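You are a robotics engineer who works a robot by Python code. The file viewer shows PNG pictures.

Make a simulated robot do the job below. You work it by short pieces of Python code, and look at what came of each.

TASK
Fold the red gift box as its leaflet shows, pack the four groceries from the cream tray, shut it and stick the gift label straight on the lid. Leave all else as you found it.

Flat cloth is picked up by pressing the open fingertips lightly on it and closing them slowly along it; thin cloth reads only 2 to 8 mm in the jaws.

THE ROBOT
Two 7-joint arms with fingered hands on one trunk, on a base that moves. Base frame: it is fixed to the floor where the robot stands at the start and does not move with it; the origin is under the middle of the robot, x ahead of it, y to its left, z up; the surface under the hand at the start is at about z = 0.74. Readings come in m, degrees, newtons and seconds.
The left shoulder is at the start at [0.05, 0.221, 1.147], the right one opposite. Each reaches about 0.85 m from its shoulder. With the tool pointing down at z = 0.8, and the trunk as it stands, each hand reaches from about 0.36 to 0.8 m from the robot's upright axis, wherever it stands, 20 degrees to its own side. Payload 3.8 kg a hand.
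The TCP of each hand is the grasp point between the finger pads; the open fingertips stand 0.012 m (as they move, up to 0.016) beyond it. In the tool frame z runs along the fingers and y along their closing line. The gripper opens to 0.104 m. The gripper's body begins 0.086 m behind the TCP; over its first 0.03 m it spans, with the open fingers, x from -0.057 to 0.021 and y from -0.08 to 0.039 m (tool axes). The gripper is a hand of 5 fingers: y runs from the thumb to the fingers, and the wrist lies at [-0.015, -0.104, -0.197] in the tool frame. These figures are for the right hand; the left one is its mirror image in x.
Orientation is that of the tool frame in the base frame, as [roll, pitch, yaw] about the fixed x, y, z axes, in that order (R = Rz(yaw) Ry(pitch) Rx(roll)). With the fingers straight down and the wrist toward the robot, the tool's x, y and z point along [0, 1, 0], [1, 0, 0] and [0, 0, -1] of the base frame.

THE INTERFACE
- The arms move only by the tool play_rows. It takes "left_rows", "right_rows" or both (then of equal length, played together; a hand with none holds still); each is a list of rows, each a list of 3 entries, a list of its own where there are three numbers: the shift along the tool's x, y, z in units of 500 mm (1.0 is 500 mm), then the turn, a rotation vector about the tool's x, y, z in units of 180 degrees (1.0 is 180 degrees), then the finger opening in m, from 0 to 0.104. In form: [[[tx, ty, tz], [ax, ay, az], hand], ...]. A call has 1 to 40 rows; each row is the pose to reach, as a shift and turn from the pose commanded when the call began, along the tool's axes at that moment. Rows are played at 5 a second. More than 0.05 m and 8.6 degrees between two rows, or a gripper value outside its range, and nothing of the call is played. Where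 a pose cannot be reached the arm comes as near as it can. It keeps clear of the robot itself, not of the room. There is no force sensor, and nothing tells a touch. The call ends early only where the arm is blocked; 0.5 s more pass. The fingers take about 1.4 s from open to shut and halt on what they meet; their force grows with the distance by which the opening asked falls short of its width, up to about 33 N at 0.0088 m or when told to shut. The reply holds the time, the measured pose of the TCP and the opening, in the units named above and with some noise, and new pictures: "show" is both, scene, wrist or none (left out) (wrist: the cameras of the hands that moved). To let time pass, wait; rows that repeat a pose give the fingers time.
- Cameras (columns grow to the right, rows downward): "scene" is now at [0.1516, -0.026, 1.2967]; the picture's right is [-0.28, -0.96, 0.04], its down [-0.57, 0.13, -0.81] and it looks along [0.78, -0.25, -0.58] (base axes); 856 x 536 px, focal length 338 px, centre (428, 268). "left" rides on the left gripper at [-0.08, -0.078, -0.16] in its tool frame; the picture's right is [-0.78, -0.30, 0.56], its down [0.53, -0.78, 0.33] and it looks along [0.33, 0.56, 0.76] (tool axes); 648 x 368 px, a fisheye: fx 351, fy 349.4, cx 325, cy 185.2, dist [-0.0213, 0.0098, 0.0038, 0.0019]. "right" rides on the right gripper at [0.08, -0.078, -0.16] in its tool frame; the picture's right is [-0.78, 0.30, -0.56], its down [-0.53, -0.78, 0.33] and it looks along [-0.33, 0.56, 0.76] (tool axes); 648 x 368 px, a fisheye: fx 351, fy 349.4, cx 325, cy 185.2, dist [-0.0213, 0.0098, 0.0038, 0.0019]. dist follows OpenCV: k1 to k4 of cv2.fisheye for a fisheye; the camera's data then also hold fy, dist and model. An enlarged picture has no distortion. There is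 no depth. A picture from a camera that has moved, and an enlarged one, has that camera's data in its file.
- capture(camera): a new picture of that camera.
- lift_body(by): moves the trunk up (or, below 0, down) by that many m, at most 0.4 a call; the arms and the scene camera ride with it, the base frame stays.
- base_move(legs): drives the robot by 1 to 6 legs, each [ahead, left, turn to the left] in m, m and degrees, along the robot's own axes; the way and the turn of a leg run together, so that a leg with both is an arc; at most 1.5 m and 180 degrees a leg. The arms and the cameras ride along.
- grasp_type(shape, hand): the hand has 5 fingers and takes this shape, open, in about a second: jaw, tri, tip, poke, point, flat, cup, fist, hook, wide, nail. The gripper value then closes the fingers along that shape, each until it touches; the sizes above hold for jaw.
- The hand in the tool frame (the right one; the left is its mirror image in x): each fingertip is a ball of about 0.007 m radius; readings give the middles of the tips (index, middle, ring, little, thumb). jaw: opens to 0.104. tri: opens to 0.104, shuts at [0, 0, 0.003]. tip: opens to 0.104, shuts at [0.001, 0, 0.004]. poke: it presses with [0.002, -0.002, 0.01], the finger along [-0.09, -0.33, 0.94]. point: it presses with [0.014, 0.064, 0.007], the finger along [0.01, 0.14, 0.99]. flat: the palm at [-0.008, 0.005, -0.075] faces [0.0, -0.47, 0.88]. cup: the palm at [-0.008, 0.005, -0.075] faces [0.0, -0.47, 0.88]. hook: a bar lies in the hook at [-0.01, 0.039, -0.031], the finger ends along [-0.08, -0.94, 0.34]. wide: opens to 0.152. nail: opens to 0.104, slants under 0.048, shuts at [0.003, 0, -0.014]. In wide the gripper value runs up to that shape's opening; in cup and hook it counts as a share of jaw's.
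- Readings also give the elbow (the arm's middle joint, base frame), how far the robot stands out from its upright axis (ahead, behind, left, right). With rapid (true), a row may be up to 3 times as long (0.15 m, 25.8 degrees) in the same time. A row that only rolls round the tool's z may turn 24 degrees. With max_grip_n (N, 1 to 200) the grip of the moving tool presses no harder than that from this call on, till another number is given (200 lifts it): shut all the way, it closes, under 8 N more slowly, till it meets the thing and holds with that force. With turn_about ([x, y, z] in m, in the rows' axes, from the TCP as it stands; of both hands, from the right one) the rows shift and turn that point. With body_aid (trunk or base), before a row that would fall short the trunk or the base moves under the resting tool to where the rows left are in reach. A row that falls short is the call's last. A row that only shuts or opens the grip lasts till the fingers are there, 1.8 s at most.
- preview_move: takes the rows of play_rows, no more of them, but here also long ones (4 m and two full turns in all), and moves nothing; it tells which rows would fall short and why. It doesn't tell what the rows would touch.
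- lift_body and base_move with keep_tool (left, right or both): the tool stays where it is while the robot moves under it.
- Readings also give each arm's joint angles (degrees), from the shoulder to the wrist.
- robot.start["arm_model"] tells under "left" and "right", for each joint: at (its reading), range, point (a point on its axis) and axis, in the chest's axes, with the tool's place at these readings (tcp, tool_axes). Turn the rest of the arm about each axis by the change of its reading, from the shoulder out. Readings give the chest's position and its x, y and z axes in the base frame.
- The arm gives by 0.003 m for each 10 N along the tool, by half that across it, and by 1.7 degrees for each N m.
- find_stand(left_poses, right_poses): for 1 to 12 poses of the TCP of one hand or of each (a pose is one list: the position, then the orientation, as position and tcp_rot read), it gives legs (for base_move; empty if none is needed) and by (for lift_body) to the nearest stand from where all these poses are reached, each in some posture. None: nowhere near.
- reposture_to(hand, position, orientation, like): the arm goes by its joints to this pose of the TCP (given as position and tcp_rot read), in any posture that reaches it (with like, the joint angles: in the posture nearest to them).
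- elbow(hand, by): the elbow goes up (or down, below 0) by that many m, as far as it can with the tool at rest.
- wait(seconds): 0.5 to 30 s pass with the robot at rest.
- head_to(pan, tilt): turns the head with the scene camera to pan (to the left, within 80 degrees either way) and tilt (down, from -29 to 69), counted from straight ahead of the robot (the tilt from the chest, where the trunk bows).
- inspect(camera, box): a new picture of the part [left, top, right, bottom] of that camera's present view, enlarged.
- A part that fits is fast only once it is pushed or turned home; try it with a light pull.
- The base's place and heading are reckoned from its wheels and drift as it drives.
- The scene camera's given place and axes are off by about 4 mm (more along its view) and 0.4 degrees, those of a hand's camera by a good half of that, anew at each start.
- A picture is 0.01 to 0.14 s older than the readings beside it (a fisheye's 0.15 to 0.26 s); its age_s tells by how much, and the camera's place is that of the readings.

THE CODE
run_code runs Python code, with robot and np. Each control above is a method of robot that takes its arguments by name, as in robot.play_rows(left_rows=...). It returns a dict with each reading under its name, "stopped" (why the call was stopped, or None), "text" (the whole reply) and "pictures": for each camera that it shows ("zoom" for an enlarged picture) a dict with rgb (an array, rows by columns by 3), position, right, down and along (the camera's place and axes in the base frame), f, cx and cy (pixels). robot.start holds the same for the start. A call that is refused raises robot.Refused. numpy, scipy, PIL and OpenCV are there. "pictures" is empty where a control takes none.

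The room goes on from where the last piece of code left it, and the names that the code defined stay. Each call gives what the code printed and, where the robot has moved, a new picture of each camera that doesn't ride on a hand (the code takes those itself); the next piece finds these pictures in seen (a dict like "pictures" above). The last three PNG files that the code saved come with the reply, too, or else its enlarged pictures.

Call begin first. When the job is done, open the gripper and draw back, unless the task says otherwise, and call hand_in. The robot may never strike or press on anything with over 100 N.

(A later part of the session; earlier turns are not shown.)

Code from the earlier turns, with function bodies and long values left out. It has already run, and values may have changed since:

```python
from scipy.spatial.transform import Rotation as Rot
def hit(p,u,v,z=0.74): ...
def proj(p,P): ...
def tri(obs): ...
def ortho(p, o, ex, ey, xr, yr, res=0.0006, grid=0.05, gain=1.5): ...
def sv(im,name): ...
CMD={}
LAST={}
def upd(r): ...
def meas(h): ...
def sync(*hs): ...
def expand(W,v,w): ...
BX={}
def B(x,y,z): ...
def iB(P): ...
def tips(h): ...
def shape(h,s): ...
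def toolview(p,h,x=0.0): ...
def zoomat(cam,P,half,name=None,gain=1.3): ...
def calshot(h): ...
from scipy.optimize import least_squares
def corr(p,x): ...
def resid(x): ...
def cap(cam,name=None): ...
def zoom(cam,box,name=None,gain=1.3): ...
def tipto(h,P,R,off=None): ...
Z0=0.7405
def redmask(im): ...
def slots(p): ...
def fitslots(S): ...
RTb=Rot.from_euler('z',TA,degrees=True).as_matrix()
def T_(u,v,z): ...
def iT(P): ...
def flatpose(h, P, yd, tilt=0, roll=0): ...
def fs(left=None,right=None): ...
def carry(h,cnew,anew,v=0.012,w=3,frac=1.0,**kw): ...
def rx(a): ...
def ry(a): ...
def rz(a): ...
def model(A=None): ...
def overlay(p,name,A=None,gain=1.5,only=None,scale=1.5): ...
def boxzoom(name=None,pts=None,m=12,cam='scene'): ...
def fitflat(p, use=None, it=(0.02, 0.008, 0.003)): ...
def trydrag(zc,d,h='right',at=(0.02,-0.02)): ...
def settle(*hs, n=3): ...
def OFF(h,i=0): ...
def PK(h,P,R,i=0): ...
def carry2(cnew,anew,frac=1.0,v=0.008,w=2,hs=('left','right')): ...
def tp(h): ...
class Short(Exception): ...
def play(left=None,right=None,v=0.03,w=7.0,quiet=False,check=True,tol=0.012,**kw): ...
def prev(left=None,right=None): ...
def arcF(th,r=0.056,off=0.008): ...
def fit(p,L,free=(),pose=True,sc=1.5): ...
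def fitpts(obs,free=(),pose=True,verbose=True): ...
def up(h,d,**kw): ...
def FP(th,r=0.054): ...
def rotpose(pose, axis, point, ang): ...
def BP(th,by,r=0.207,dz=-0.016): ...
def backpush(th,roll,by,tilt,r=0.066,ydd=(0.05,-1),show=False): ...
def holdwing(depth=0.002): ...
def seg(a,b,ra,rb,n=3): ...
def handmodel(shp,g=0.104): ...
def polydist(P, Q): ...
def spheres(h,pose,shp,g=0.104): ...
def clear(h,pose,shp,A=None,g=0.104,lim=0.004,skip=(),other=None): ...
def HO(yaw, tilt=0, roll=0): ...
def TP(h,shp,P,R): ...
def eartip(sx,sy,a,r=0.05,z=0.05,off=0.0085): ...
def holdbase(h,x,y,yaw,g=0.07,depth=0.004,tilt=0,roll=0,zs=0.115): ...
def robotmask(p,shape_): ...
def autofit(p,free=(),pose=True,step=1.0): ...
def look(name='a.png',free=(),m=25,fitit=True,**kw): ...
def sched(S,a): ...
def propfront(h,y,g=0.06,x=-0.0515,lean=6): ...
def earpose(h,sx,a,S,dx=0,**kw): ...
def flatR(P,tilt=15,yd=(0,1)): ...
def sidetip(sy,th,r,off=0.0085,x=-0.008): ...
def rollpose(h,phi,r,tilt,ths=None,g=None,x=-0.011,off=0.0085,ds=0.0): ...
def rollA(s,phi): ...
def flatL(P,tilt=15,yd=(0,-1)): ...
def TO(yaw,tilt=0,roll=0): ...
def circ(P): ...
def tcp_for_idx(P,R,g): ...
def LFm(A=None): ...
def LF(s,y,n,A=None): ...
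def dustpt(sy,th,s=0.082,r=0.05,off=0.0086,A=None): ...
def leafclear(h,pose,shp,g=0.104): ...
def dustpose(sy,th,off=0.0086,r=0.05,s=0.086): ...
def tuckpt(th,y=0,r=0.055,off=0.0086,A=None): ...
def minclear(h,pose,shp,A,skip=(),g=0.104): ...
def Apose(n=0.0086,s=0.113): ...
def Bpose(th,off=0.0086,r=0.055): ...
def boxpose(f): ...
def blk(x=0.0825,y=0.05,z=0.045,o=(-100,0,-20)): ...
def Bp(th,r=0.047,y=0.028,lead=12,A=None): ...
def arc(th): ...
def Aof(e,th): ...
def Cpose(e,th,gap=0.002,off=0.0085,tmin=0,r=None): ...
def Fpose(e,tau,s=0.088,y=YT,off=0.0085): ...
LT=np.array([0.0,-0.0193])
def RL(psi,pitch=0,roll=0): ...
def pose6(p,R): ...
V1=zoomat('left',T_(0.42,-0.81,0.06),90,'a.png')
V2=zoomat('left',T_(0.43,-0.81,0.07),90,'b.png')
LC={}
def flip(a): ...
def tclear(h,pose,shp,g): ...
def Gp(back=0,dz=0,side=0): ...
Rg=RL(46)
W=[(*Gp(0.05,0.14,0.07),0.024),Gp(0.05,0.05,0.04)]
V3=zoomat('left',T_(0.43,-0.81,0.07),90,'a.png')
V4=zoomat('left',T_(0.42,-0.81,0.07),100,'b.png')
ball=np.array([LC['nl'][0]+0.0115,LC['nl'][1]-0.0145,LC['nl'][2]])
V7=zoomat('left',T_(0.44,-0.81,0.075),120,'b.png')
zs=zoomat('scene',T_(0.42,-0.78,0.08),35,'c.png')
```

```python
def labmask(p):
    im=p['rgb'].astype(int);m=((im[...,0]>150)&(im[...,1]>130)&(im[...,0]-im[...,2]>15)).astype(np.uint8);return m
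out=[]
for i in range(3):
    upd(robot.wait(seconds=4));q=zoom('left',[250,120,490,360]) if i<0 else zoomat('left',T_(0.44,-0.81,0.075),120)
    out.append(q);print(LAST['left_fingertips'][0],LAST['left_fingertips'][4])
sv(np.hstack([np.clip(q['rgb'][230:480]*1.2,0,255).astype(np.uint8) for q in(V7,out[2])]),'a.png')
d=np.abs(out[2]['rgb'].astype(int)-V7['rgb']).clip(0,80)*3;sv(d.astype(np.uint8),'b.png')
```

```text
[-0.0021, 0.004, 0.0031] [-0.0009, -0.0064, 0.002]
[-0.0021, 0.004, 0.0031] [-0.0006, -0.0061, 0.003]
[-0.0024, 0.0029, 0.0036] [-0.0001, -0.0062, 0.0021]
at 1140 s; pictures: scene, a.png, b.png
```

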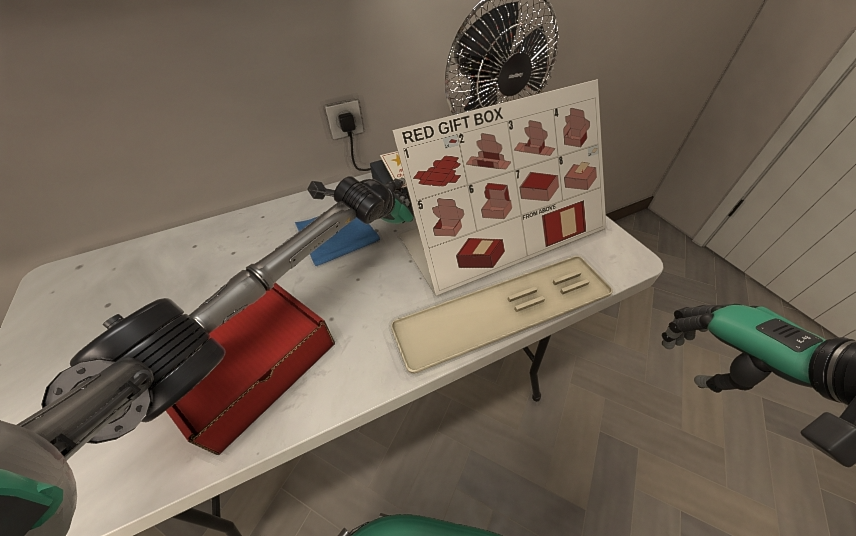

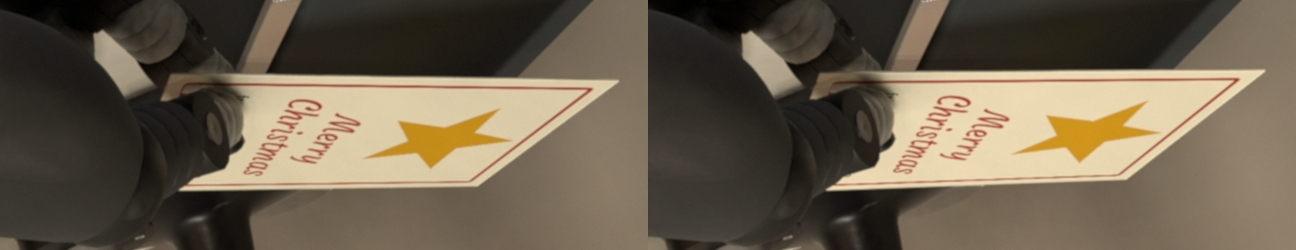

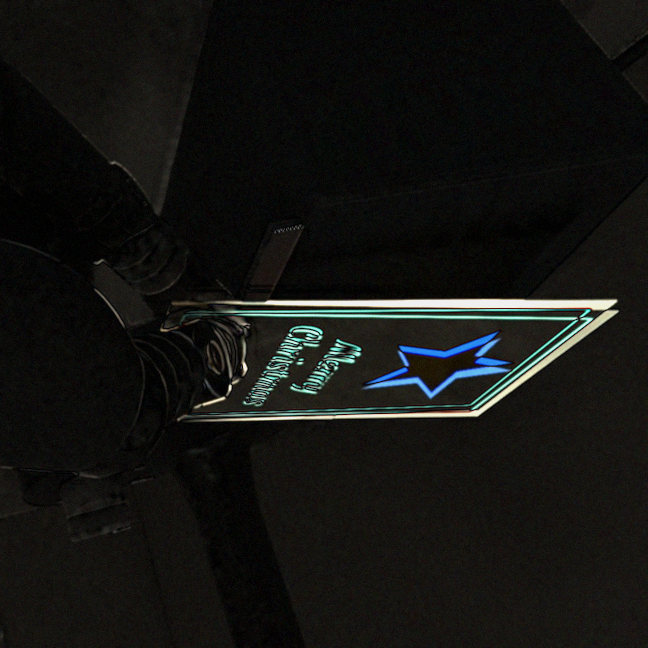

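```python
p,R,_=CMD['left']
play(left=[(p+RTb@[0,0.015,0.015],R),(p+RTb@[-0.005,0.12,0.03],R),(p+RTb@[-0.05,0.19,0.06],R)],v=0.012)
q=zoomat('left',meas('left')[0]+RTb@[0.03,-0.01,0],120,'a.png')
r=upd(robot.lift_body(by=0.05));print(r['stopped']);sync();CMD['left']=(*CMD['left'][:2],0.0)
print(iT(CMD['left'][0]),iT(CMD['right'][0]),iT(LAST['left_elbow']))
rb=iT([*LAST['robot x, y, heading'][:2],0]);d=rz(35.2)@np.array([-0.42-rb[0],-0.44-rb[1],0]);print(rb,d)
r=upd(robot.base_move(legs=[[float(d[0]),float(d[1]),0],[0,0,35]]));print(r['stopped'],r['robot x, y, heading'],iT([*r['robot x, y, heading'][:2],0]));sync()
r=upd(robot.head_to(pan=3,tilt=42))
print(iT(CMD['left'][0]),iT(CMD['right'][0]),CMD['left'][2],LAST['left_fingertips'])
```

```text
left box [ 0.1027 -0.2543  0.1443] err [-0.0019  0.0024  0.0024] rot 0.3 g 0.0 j [27.8, 67.0, -31.4, 110.3, -141.7, 40.0, 35.3] elb [0.0145 0.257  0.2759]
None
[ 0.3543 -0.6066  0.1918] [-0.1536 -0.9833  0.1402] [ 0.0101 -0.2135  0.2717]
[-0.3342 -0.516  -0.7405] [-0.1139  0.0127  0.    ]
None [0.1777, 0.3374, -50.3] [-0.4201 -0.4401 -0.7405]
[ 0.1937 -0.1186  0.1935] [-0.0046 -0.7206  0.1418] 0.0 [[-0.0024, 0.0029, 0.0036], [0.0098, -0.0026, -0.0584], [0.025, -0.0029, -0.0658], [0.0366, -0.0064, -0.0706], [-0.0001, -0.0062, 0.0021]]
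at 1149 s; pictures: scene, a.png
```

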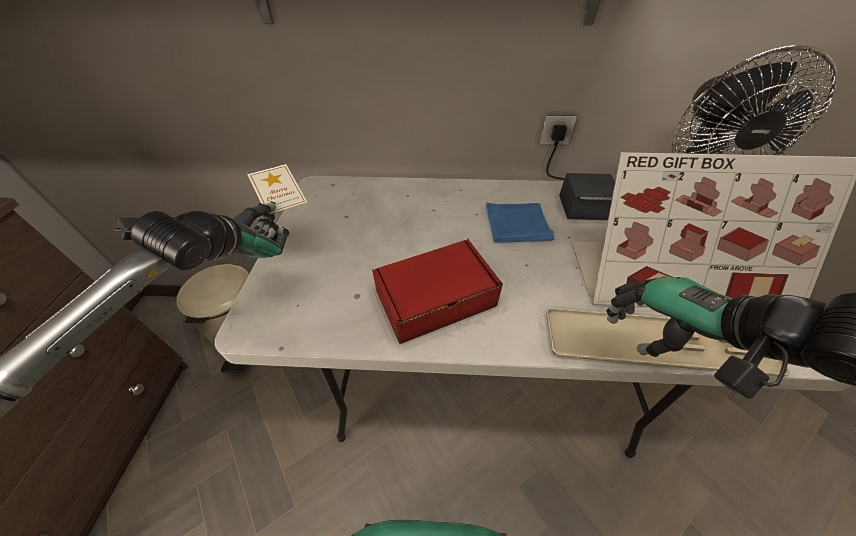

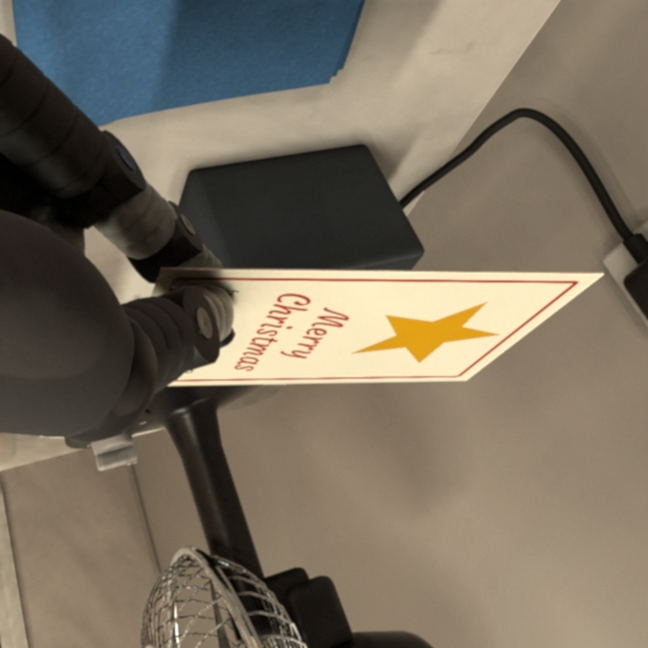

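```python
settle('left',n=2);Pm=meas('left')
LBOX=[300,130,540,368]
A1=zoomat('left',Pm[0]+Pm[1]@[-0.03,0,0.04],120,'a.png',gain=1.1)
A2=zoomat('scene',Pm[0]+Pm[1]@[-0.015,0,0.05],36,'b.png',gain=1.1)
z=boxzoom(m=20);autofit(z,());overlay(z,'c.png')
```

```text
shift [0.0003 0.0007] dyaw -0.1 box [ 0.1465 -0.4256] yaw 27.2 {}
at 1150 s; pictures: scene, a.png, b.png, c.png
```

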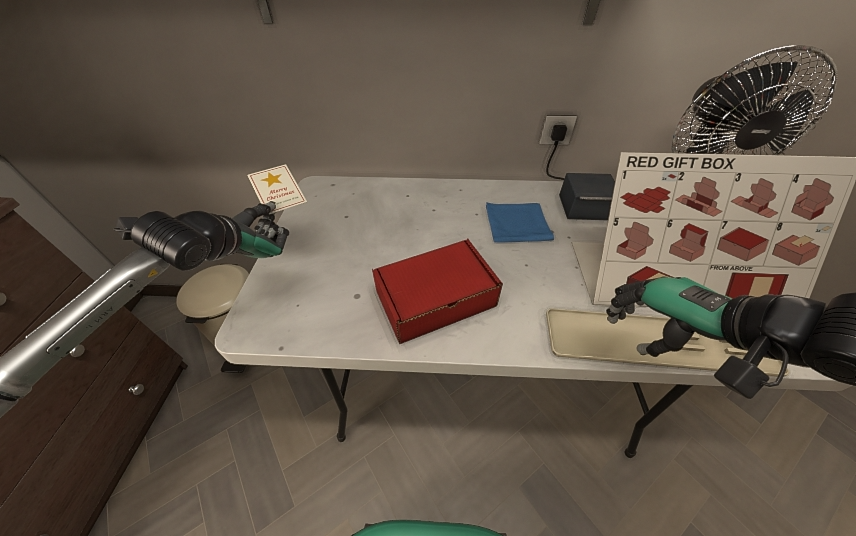

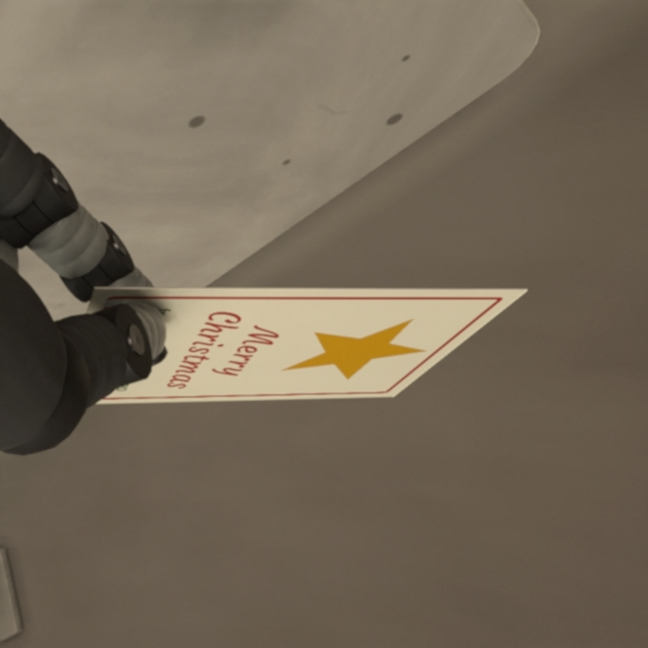

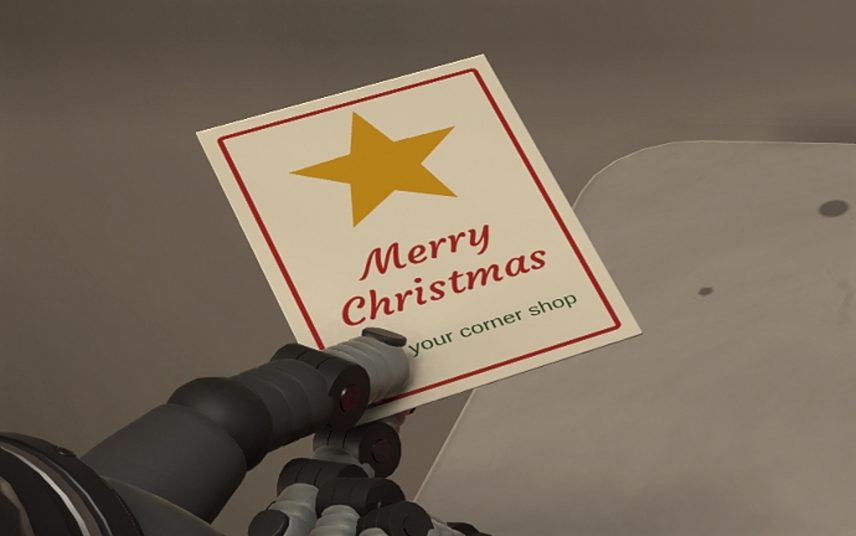

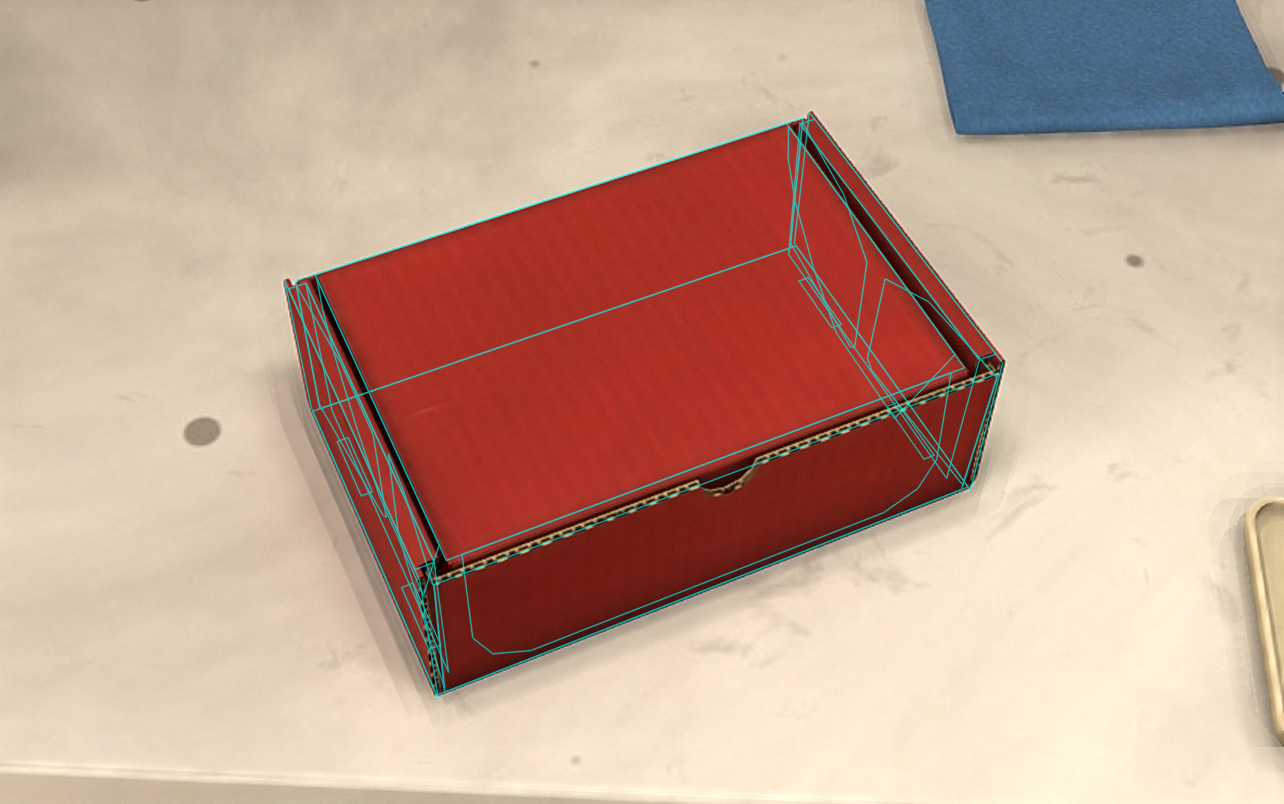

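```python
LL,LW=0.1148,0.0750
LP={'nl':np.array([-LL/2,LW/2,0]),'fl':np.array([LL/2,LW/2,0]),'fr':np.array([LL/2,-LW/2,0]),'nr':np.array([-LL/2,-LW/2,0])}
def fitlab(obs,Pm,init=None):
    if init is None:
        Rw=Rg.T@RTb;init=(Rg.T@RTb@np.array([LL/2-0.0115,-LW/2+0.0145,0]),Rw)
    def un(x): return init[0]+x[:3]*0.01,init[1]@Rot.from_rotvec(x[3:6]*0.1).as_matrix()
    def f(x):
        c,R=un(x);return np.concatenate([proj(p,Pm[0]+Pm[1]@(c+R@LP[n_]))[0]-[u,v] for p,n_,u,v in obs]+[x*0.01])
    s=least_squares(f,np.zeros(6));print('res',s.fun[:-6].round(1));return un(s.x)
LAB=fitlab([(A1,'nl',92,287),(A1,'fl',528,289),(A1,'fr',395,397),(A2,'fl',196,132),(A2,'fr',484,54),(A2,'nr',642,334)],Pm)
print(LAB[0],Rot.from_matrix(RTb.T@Rg@LAB[1]).as_euler('xyz',degrees=True))
for i in(0,4): print(LAB[1].T@(np.array(LAST['left_fingertips'][i])-LAB[0]))
ZL=lambda x:0.0767+0.0014-(0.0693-x)*np.tan(np.radians(1.5))
def labpose(al,dz=0.0,dx=0,dy=0,yaw=0,roll=0):
    # far edge on the lid, near end raised by al
    Rb=rz(yaw)@ry(al)@rx(roll);far=np.array([LT[0]+LL/2+dx,LT[1]+dy,ZL(0.057)+dz]);c=far-Rb@[LL/2,0,0]
    R=BX['R']@Rb@LAB[1].T;return (B(*c)-R@LAB[0],R)
for al in(6,8,10,12,14,16):
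    ps=labpose(al);print(al,iB(ps[0]),clear('left',ps,'tip',g=0.0,lim=0.012),'open:',clear('left',ps,'tip',g=0.01,lim=0.004))
```

```text
res [ 1.7  0.7 -0.8  1.8  0.7  0.   2.6  1.8 -2.9 -0.1 -0.2  1.3]
[-0.0166 -0.0105  0.0523] [  0.8602 -12.6666   0.5533]
[-0.0465  0.0239 -0.0037]
[-0.0463  0.0239  0.0058]
6 [-0.0494  0.0055  0.0891] ['idx-F -5', 'mid-F 1', 'idx-lid -6', 'mid-lid 11', 'idx-tuck -3', 'mid-tuck 11'] open: ['idx-F -3', 'mid-F 1', 'idx-lid -8', 'idx-tuck -6']
8 [-0.049   0.0055  0.0928] ['idx-F -4', 'mid-F 2', 'idx-lid -2', 'mid-lid 12', 'idx-tuck -0', 'mid-tuck 12'] open: ['idx-F -3', 'mid-F 2', 'idx-lid -8', 'idx-tuck -6']
10 [-0.0484  0.0055  0.0965] ['idx-F -2', 'mid-F 4', 'idx-lid 2', 'idx-tuck 4'] open: ['idx-F -3', 'mid-F 4', 'idx-lid -3', 'idx-tuck -3']
12 [-0.0477  0.0055  0.1002] ['idx-F 2', 'mid-F 7', 'idx-lid 6', 'idx-tuck 7'] open: ['idx-F -0', 'idx-lid 1', 'idx-tuck 1']
14 [-0.0468  0.0055  0.1039] ['idx-F 6', 'mid-F 11', 'idx-lid 10', 'idx-tuck 11'] open: ['idx-F 3']
16 [-0.0458  0.0055  0.1075] ['idx-F 11'] open: []
at 1150 s; pictures: none, as the robot has not moved
```

```python
def labpoly(al): 
    Rb=ry(al);far=np.array([LT[0]+LL/2,LT[1],ZL(0.057)]);c=far-Rb@[LL/2,0,0];return np.array([c+Rb@LP[k] for k in('nl','fl','fr','nr')])
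def Hold(dz=0,o=(55,5,0),x=0.050,y=0.008): return TP('right','point',(LT[0]+x,LT[1]+y,ZL(x)+(LL/2-x)*np.tan(np.radians(14))+0.0073+dz),HO(*o))
for o in((45,5,0),(55,5,0),(65,10,0)):
    Sp=spheres('right',Hold(o=o),'point');d=polydist(np.array([s[1] for s in Sp]),labpoly(14))-np.array([s[2] for s in Sp])
    print(o,min((round(dd,4),s[0]) for s,dd in zip(Sp,d) if s[0]!='idx'),clear('right',Hold(o=o),'point',lim=0.01,other=('left',labpose(14),'tip',0.0)),leafclear('right',Hold(o=o),'point'),prev(right=[Hold(0.06,o),Hold(o=o)])[:80])
W=[labpose(0,dz=0.085,dy=0.10,dx=0.0),labpose(14,dz=0.025)]
print(prev(left=W+[labpose(14)]))
out=expand({'left':W},0.015,4)['left'];print(min(minclear('left',(q[0],q[1]),'tip',{},g=0.0) for q in out))
play(left=W,v=0.015,w=4);settle('left',n=3);Pm=meas('left');print(iT(LAST['left_elbow']))
A1=zoomat('left',Pm[0]+Pm[1]@[-0.03,0,0.04],120,'a.png',gain=1.1)
A2=boxzoom('b.png',m=14)
for k in LP: P=Pm[0]+Pm[1]@(LAB[0]+LAB[1]@LP[k]);print(k,iB(P),proj(A1,P).round(),proj(A2,P).round())
```

```text
(45, 5, 0) (np.float64(0.0172), 'thumb') ['idx-lid 1'] 0.148 every row is in reach
(55, 5, 0) (np.float64(0.0182), 'thumb') ['idx-lid 1'] 0.135 every row is in reach
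(65, 10, 0) (np.float64(0.0162), 'thumb') ['idx-lid 1'] 0.115 right hand would fall short: row 1, 2 (row 1: the arm is stretched; short by 0.0
every row is in reach
(0.031, 'idx-F')
left box [-0.0468  0.0065  0.1292] err [0.     0.001  0.0003] rot 0.2 g 0.0 j [26.5, 18.7, -39.7, 110.1, -154.9, 74.4, 38.6] elb [-0.2343  0.4349  0.1863]
[-0.2604 -0.1456  0.1863]
nl [-0.0539  0.0193  0.1309] [[ 91. 288.]] [[436. 227.]]
fl [0.0574 0.0193 0.1029] [[525. 291.]] [[341. 109.]]
fr [ 0.0574 -0.0557  0.1027] [[393. 397.]] [[475.  66.]]
nr [-0.0539 -0.0557  0.1308] [[ 54. 404.]] [[587. 175.]]
at 1158 s; pictures: scene, a.png, b.png
```

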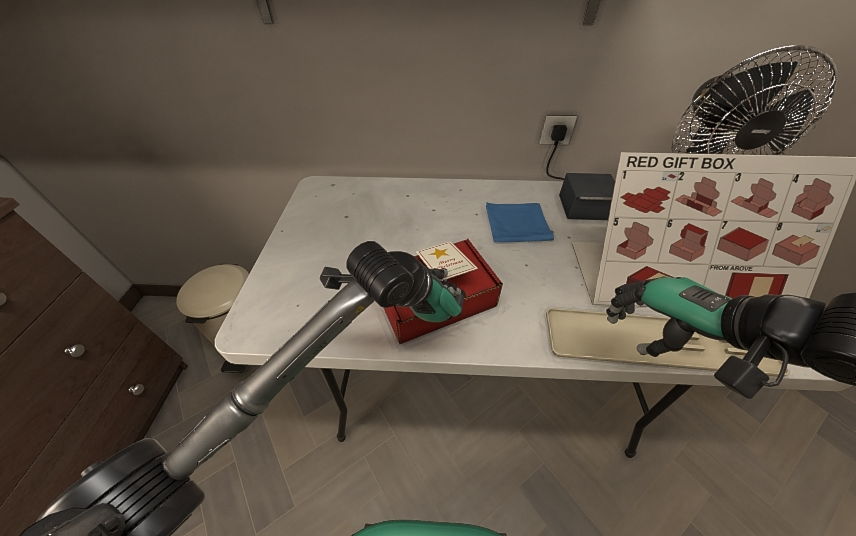

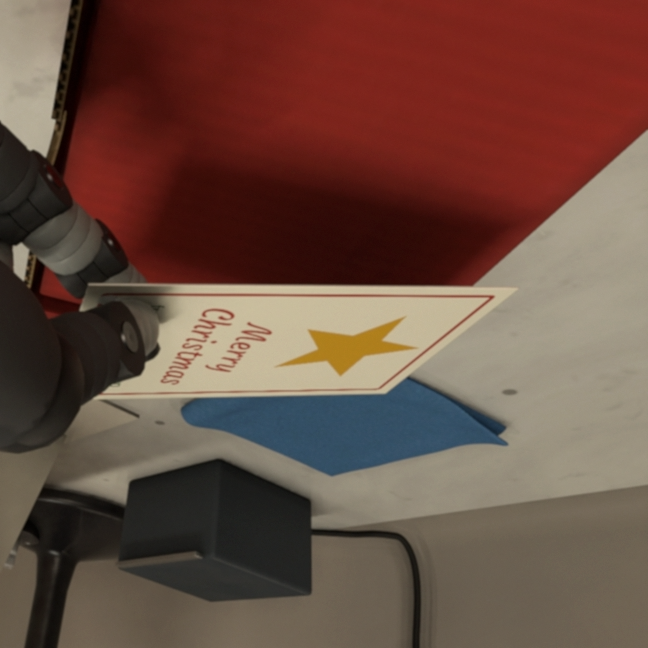

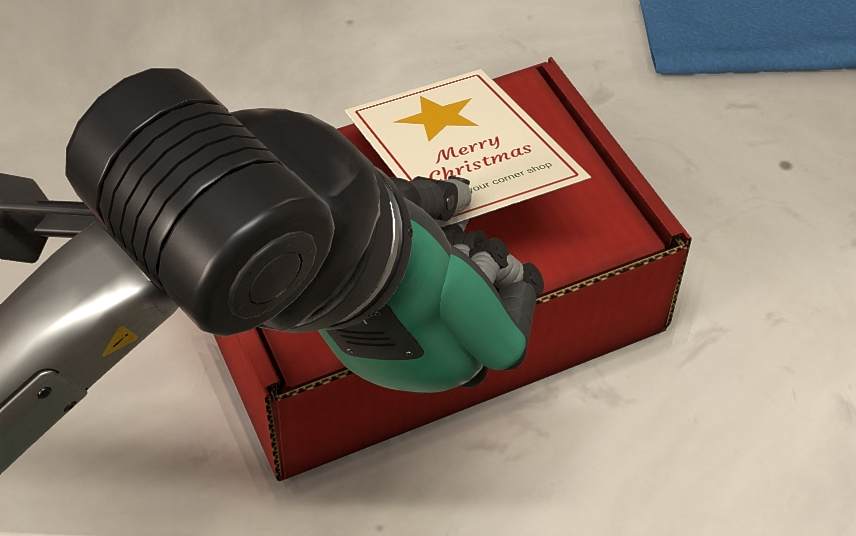

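```python
LAB=fitlab([(A1,'nl',88,283),(A1,'fl',517,288),(A1,'fr',387,393),(A2,'fl',345,110),(A2,'fr',481,69),(A2,'nr',591,177)],Pm,LAB)
def labbox(Pm):
    R=BX['R'].T@Pm[1]@LAB[1];print('euler',Rot.from_matrix(R).as_euler('xyz',degrees=True).round(2),{k:iB(Pm[0]+Pm[1]@(LAB[0]+LAB[1]@LP[k])).round(4).tolist() for k in LP})
labbox(Pm)
print(proj(A2,B(-.0707,.11,0)).round(),proj(A2,B(-.0707,-.11,0)).round(),proj(A2,B(.071,-.1085,0.078)).round())
play(left=[labpose(14,dz=0.012),labpose(14,dz=0.003)],v=0.004,w=2);upd(robot.wait(seconds=0.6));Pm=meas('left');labbox(Pm)
A1=zoomat('left',Pm[0]+Pm[1]@[-0.03,0,0.04],120,'a.png',gain=1.1)
A2=boxzoom('b.png',m=14)
for k in LP: P=Pm[0]+Pm[1]@(LAB[0]+LAB[1]@LP[k]);print(k,proj(A1,P).round(),proj(A2,P).round())
```

```text
res [ 0.6  0.5 -0.5  0.2  0.1  0.5  0.9  1.  -1.5 -0.2 -0.1  1.1]
euler [-0.01 14.02 -0.22] {'nl': [-0.0545, 0.0173, 0.1287], 'fl': [0.0569, 0.0169, 0.1009], 'fr': [0.0566, -0.0581, 0.1009], 'nr': [-0.0548, -0.0577, 0.1287]}
[[277. 486.]] [[668. 332.]] [[549.  57.]]
left box [-0.0447  0.0083  0.1086] err [ 0.0014  0.0008 -0.0005] rot 0.2 g 0.0 j [25.1, 19.2, -40.2, 108.3, -155.5, 71.2, 37.9] elb [-0.2376  0.4407  0.185 ]
euler [-0.01 14.02 -0.32] {'nl': [-0.0536, 0.0196, 0.1084], 'fl': [0.0578, 0.019, 0.0806], 'fr': [0.0574, -0.056, 0.0806], 'nr': [-0.054, -0.0554, 0.1084]}
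nl [[ 89. 285.]] [[435. 259.]]
fl [[519. 289.]] [[343. 139.]]
fr [[389. 396.]] [[474.  97.]]
nr [[ 53. 402.]] [[581. 208.]]
at 1160 s; pictures: scene, a.png, b.png
```

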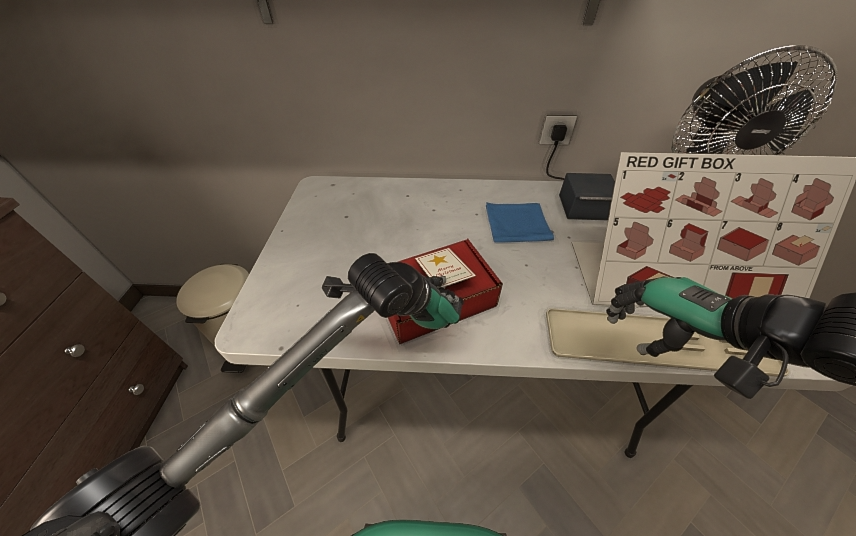

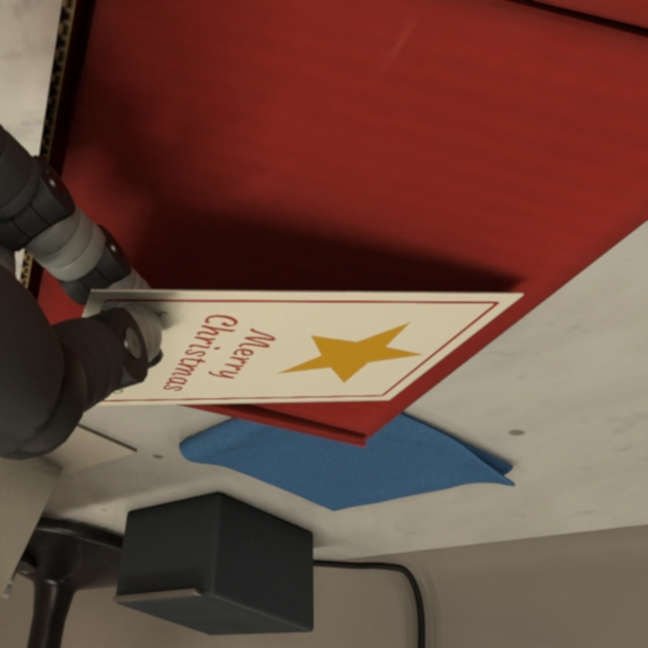

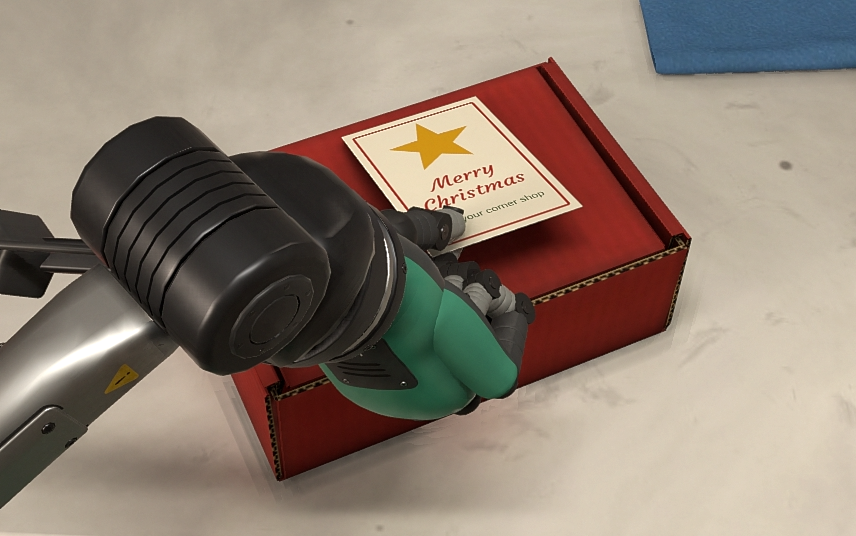

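```python
shape('right','point')
O2=(50,5,0)
play(right=[(Hold(0.09,O2)[0]+BX['R']@[-0.04,-0.12,0],Hold(0.09,O2)[1]),Hold(0.06,O2),Hold(0.015,O2)],v=0.025,quiet=True);settle('right',n=2);tp('right')
play(left=[(CMD['left'][0]+[0,0,-0.0035]+BX['R']@[-0.0005,-0.0005,0],None)],v=0.002);upd(robot.wait(seconds=0.5));Pm=meas('left');labbox(Pm)
A1=zoomat('left',Pm[0]+Pm[1]@[-0.03,0,0.04],120,'a.png',gain=1.1)
A3=zoomat('right',B(0.04,-0.02,0.08),90,'c.png',gain=1.1)
A2=boxzoom('b.png',m=14)
```

```text
right [[0.0489, -0.012, 0.1023], [0.0194, -0.086, 0.1536], [0.0289, -0.0971, 0.1587], [0.037, -0.1055, 0.162], [0.0242, -0.0363, 0.1264]]
left box [-0.0456  0.0071  0.1049] err [ 0.001   0.0001 -0.0007] rot 0.3 g 0.0 j [25.0, 19.1, -40.3, 107.8, -155.7, 70.7, 37.8] elb [-0.2373  0.4358  0.1813]
euler [-0.01 14.02 -0.22] {'nl': [-0.0533, 0.0182, 0.1042], 'fl': [0.0581, 0.0178, 0.0764], 'fr': [0.0578, -0.0572, 0.0764], 'nr': [-0.0535, -0.0568, 0.1042]}
at 1168 s; pictures: scene, a.png, c.png, b.png
```

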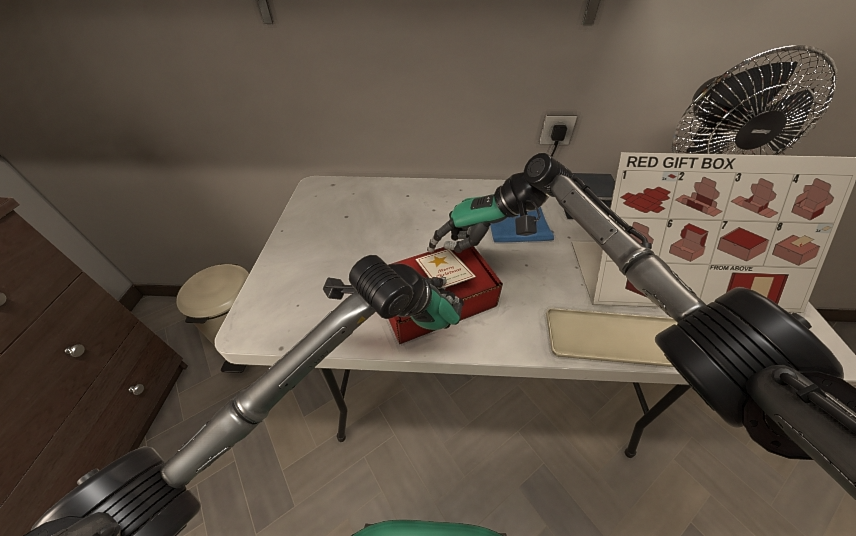

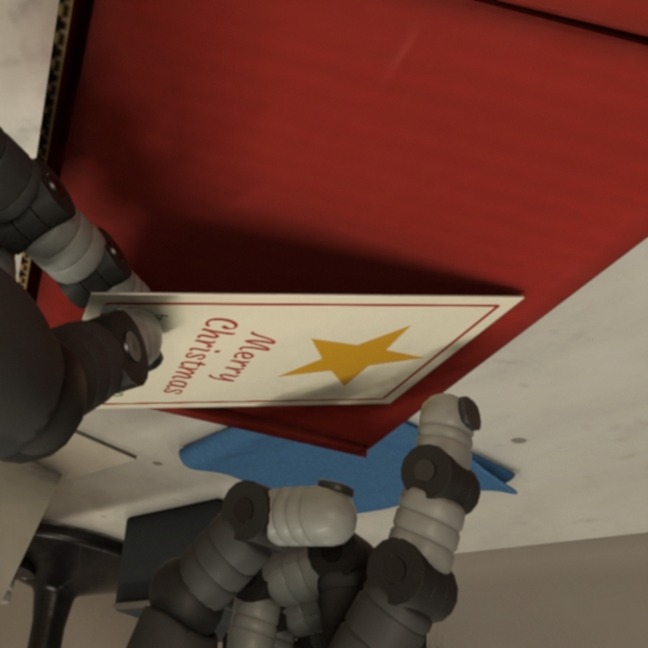

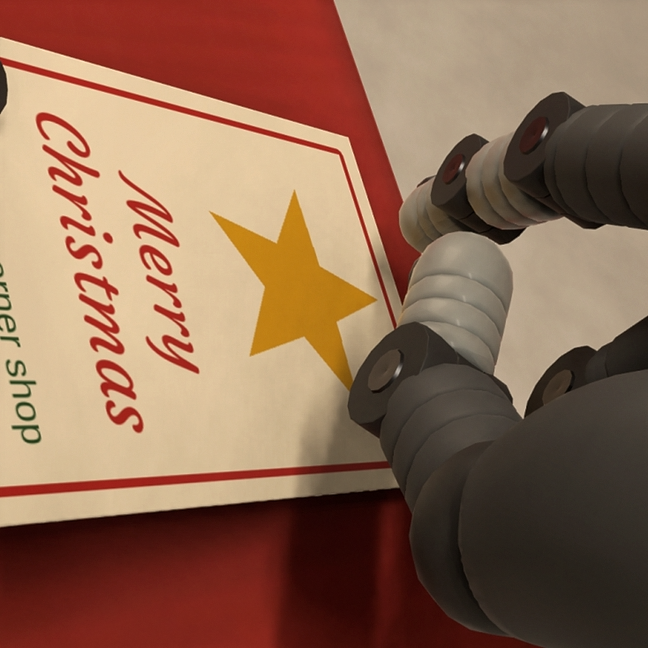

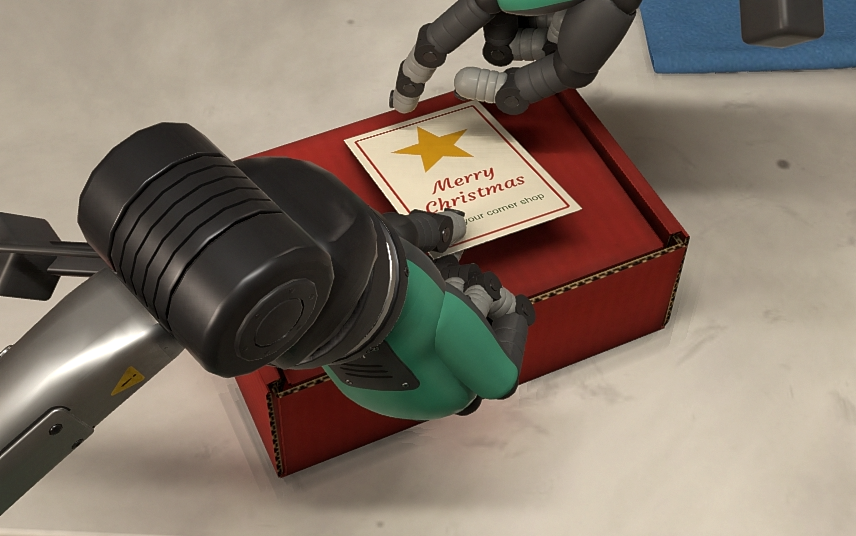

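```python
play(right=[Hold(0.003,O2,x=0.0505),Hold(-0.002,O2,x=0.0505)],v=0.003);upd(robot.wait(seconds=0.5));tp('right');print(LAST['right_fingertips'][0])
A1=zoomat('left',Pm[0]+Pm[1]@[-0.03,0,0.04],120,'a.png',gain=1.1)
play(left=[(None,None,0.008)],max_grip_n=200);upd(robot.wait(seconds=0.8));tp('left');print(LAST['left_fingertips'])
A1=zoomat('left',Pm[0]+Pm[1]@[-0.03,0,0.04],120,'c.png',gain=1.1)
A2=boxzoom('b.png',m=14)
```

```text
right box [ 0.0218 -0.0666  0.0802] err [0.001  0.0018 0.0006] rot 0.3 g 0.0961 j [62.4, 11.1, -47.2, 45.2, 80.2, -66.0, -63.8] elb [-0.3689 -0.1194  0.3017]
right [[0.0515, -0.0089, 0.0862], [0.022, -0.083, 0.1375], [0.0315, -0.0941, 0.1426], [0.0396, -0.1025, 0.1459], [0.0268, -0.0332, 0.1103]]
[0.0145, 0.0634, -0.0003]
left box [-0.0454  0.0075  0.1047] err [ 0.0013  0.0005 -0.0009] rot 0.2 g 0.0081 j [25.0, 19.1, -40.3, 107.8, -155.6, 70.7, 37.8] elb [-0.2373  0.4358  0.1813]
left [[-0.0472, 0.0057, 0.0934], [-0.0793, 0.0342, 0.126], [-0.0933, 0.029, 0.1364], [-0.1045, 0.025, 0.1426], [-0.0386, 0.006, 0.1129]]
[[-0.0013, 0.0109, 0.0036], [0.009, -0.0042, -0.0471], [0.0248, -0.0071, -0.0556], [0.0367, -0.0076, -0.0619], [-0.0006, -0.0104, 0.0028]]
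at 1173 s; pictures: scene, a.png, c.png, b.png
```

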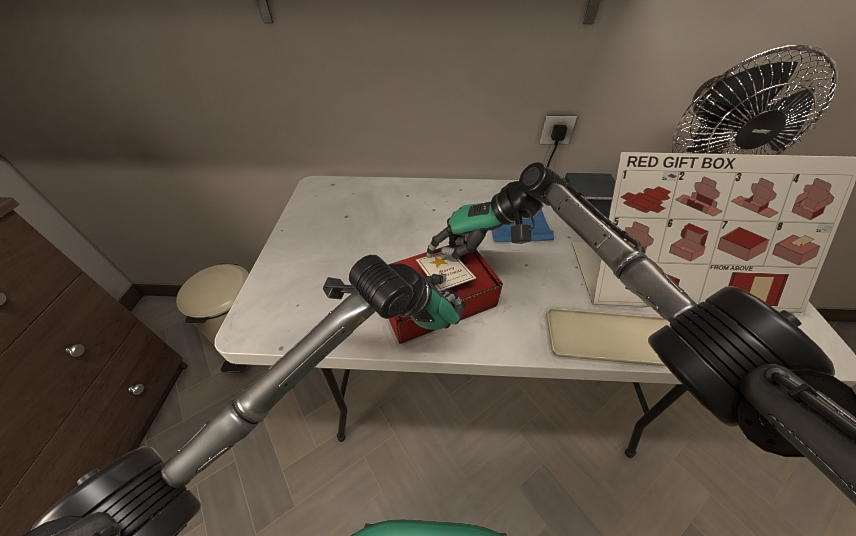

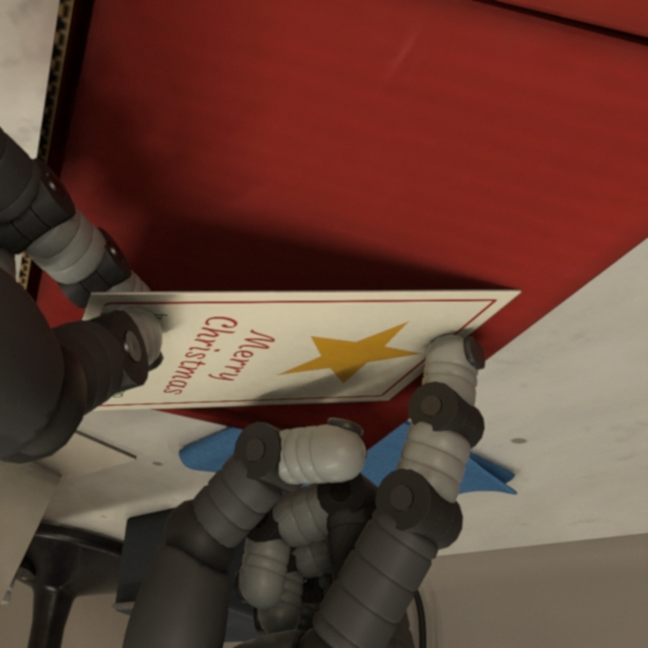

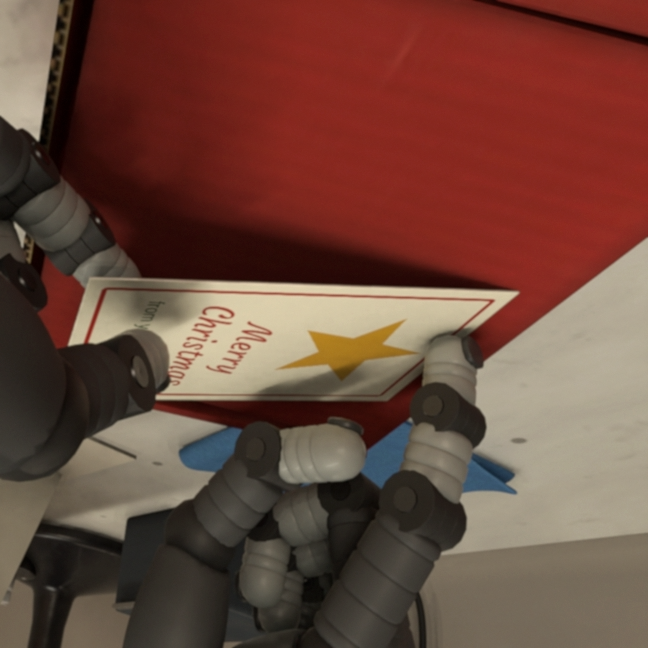

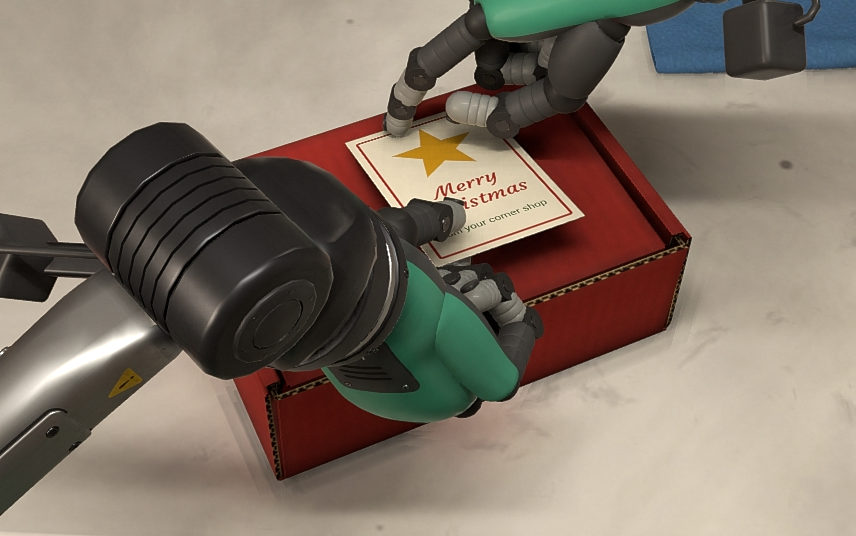

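```python
Pm=meas('left')
LAB=fitlab([(A1,'nl',90,278),(A1,'fl',518,291),(A1,'fr',385,401),(A2,'fl',346,143),(A2,'nl',438,267),(A2,'nr',585,215)],Pm,LAB);labbox(Pm)
play(right=[(CMD['right'][0]+[0,0,-0.001],None)],v=0.002,quiet=True)
pl=CMD['left'][0]
play(left=[(pl+BX['R']@[-0.012,0,0.001],None)],v=0.002);upd(robot.wait(seconds=0.5));tp('left')
A1=zoomat('left',B(0,-0.01,0.09),120,'c.png',gain=1.1)
A2=boxzoom('b.png',m=14)
```

```text
res [-0.8 -0.9 -1.8  0.7  1.6 -1.1  0.9 -1.4 -0.9 -0.9 -1.4 -0.9]
euler [-0.71 13.05 -0.83] {'nl': [-0.0538, 0.0184, 0.1026], 'fl': [0.058, 0.0168, 0.0767], 'fr': [0.0571, -0.0582, 0.0776], 'nr': [-0.0547, -0.0566, 0.1035]}
left box [-0.0579  0.0062  0.1044] err [ 0.0008 -0.0007 -0.0022] rot 0.3 g 0.0079 j [24.1, 19.0, -41.1, 109.6, -157.1, 71.4, 39.1] elb [-0.2447  0.4398  0.1824]
left [[-0.0596, 0.0045, 0.0929], [-0.0917, 0.033, 0.1255], [-0.1055, 0.0274, 0.1353], [-0.1169, 0.0238, 0.1421], [-0.051, 0.0049, 0.1124]]
at 1176 s; pictures: scene, c.png, b.png
```

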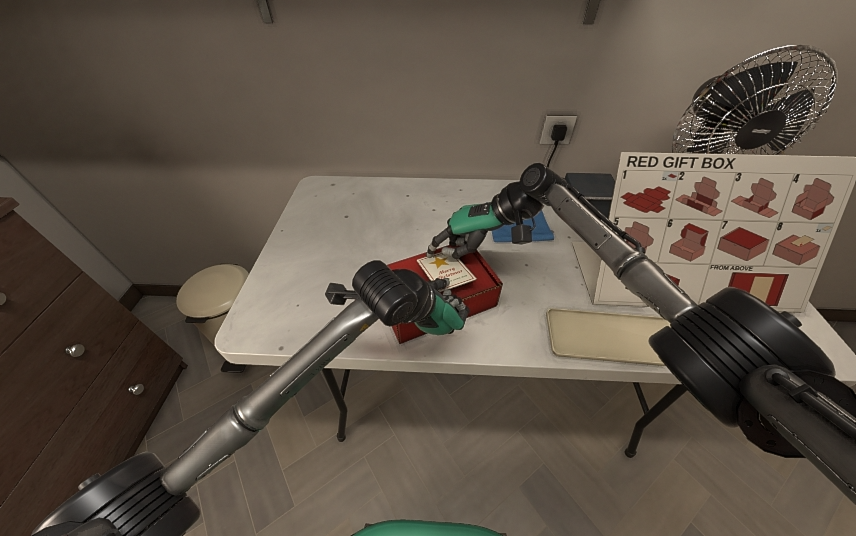

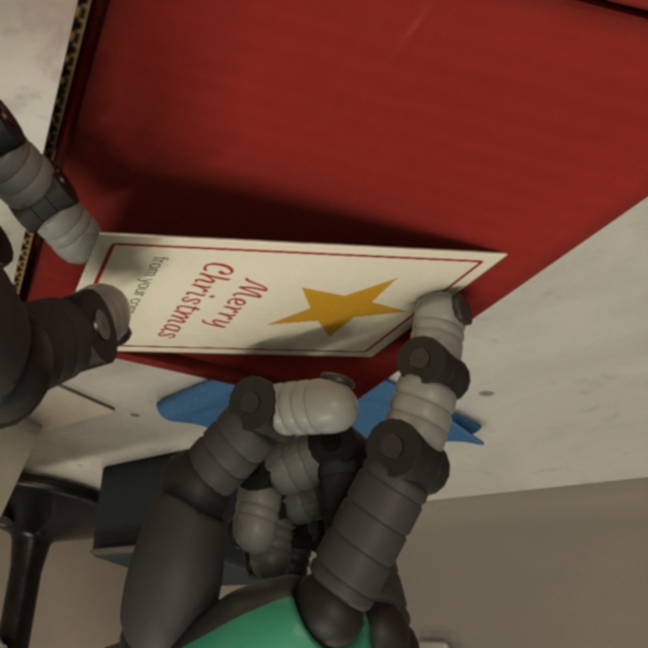

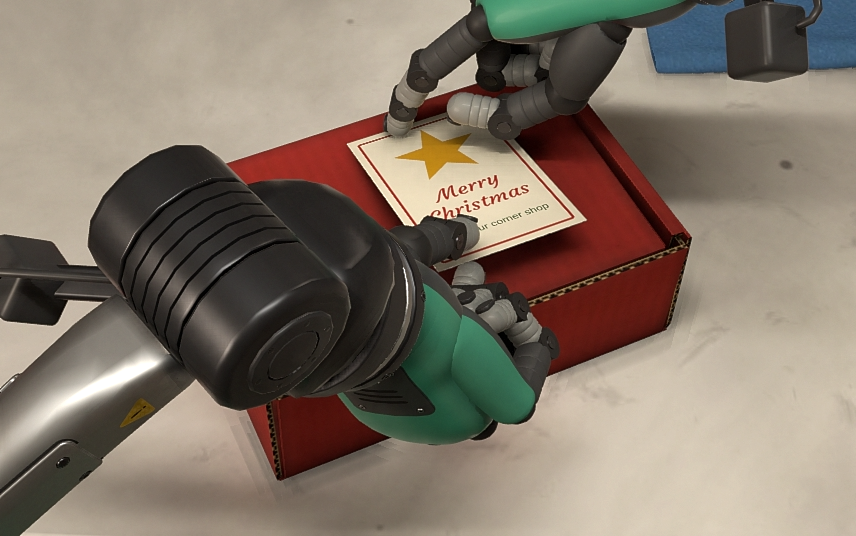

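```python
pl=CMD['left'][0]
play(left=[(pl+BX['R']@[-0.006,0,-0.001],None),(pl+BX['R']@[-0.016,0,-0.001],None)],v=0.0015);upd(robot.wait(seconds=0.8))
A1=zoomat('left',B(0,-0.01,0.08),120,'c.png',gain=1.1)
play(left=[(pl+BX['R']@[-0.03,0.01,0.02],None),(pl+BX['R']@[-0.02,0.12,0.05],None)],v=0.015,quiet=True)
A2=boxzoom('b.png',m=14)
sv(ortho(A2,B(0,0,0.077),BX['R'][:,0],BX['R'][:,1],(-0.09,0.09),(-0.125,0.125),res=0.00025,grid=None,gain=1.2),'a.png')
```

```text
left box [-0.0748  0.0065  0.1059] err [-0.0001 -0.0005  0.0003] rot 0.3 g 0.0079 j [22.6, 18.9, -42.3, 111.7, -159.1, 72.1, 40.7] elb [-0.2483  0.4441  0.1804]
at 1182 s; pictures: scene, c.png, b.png, a.png
```

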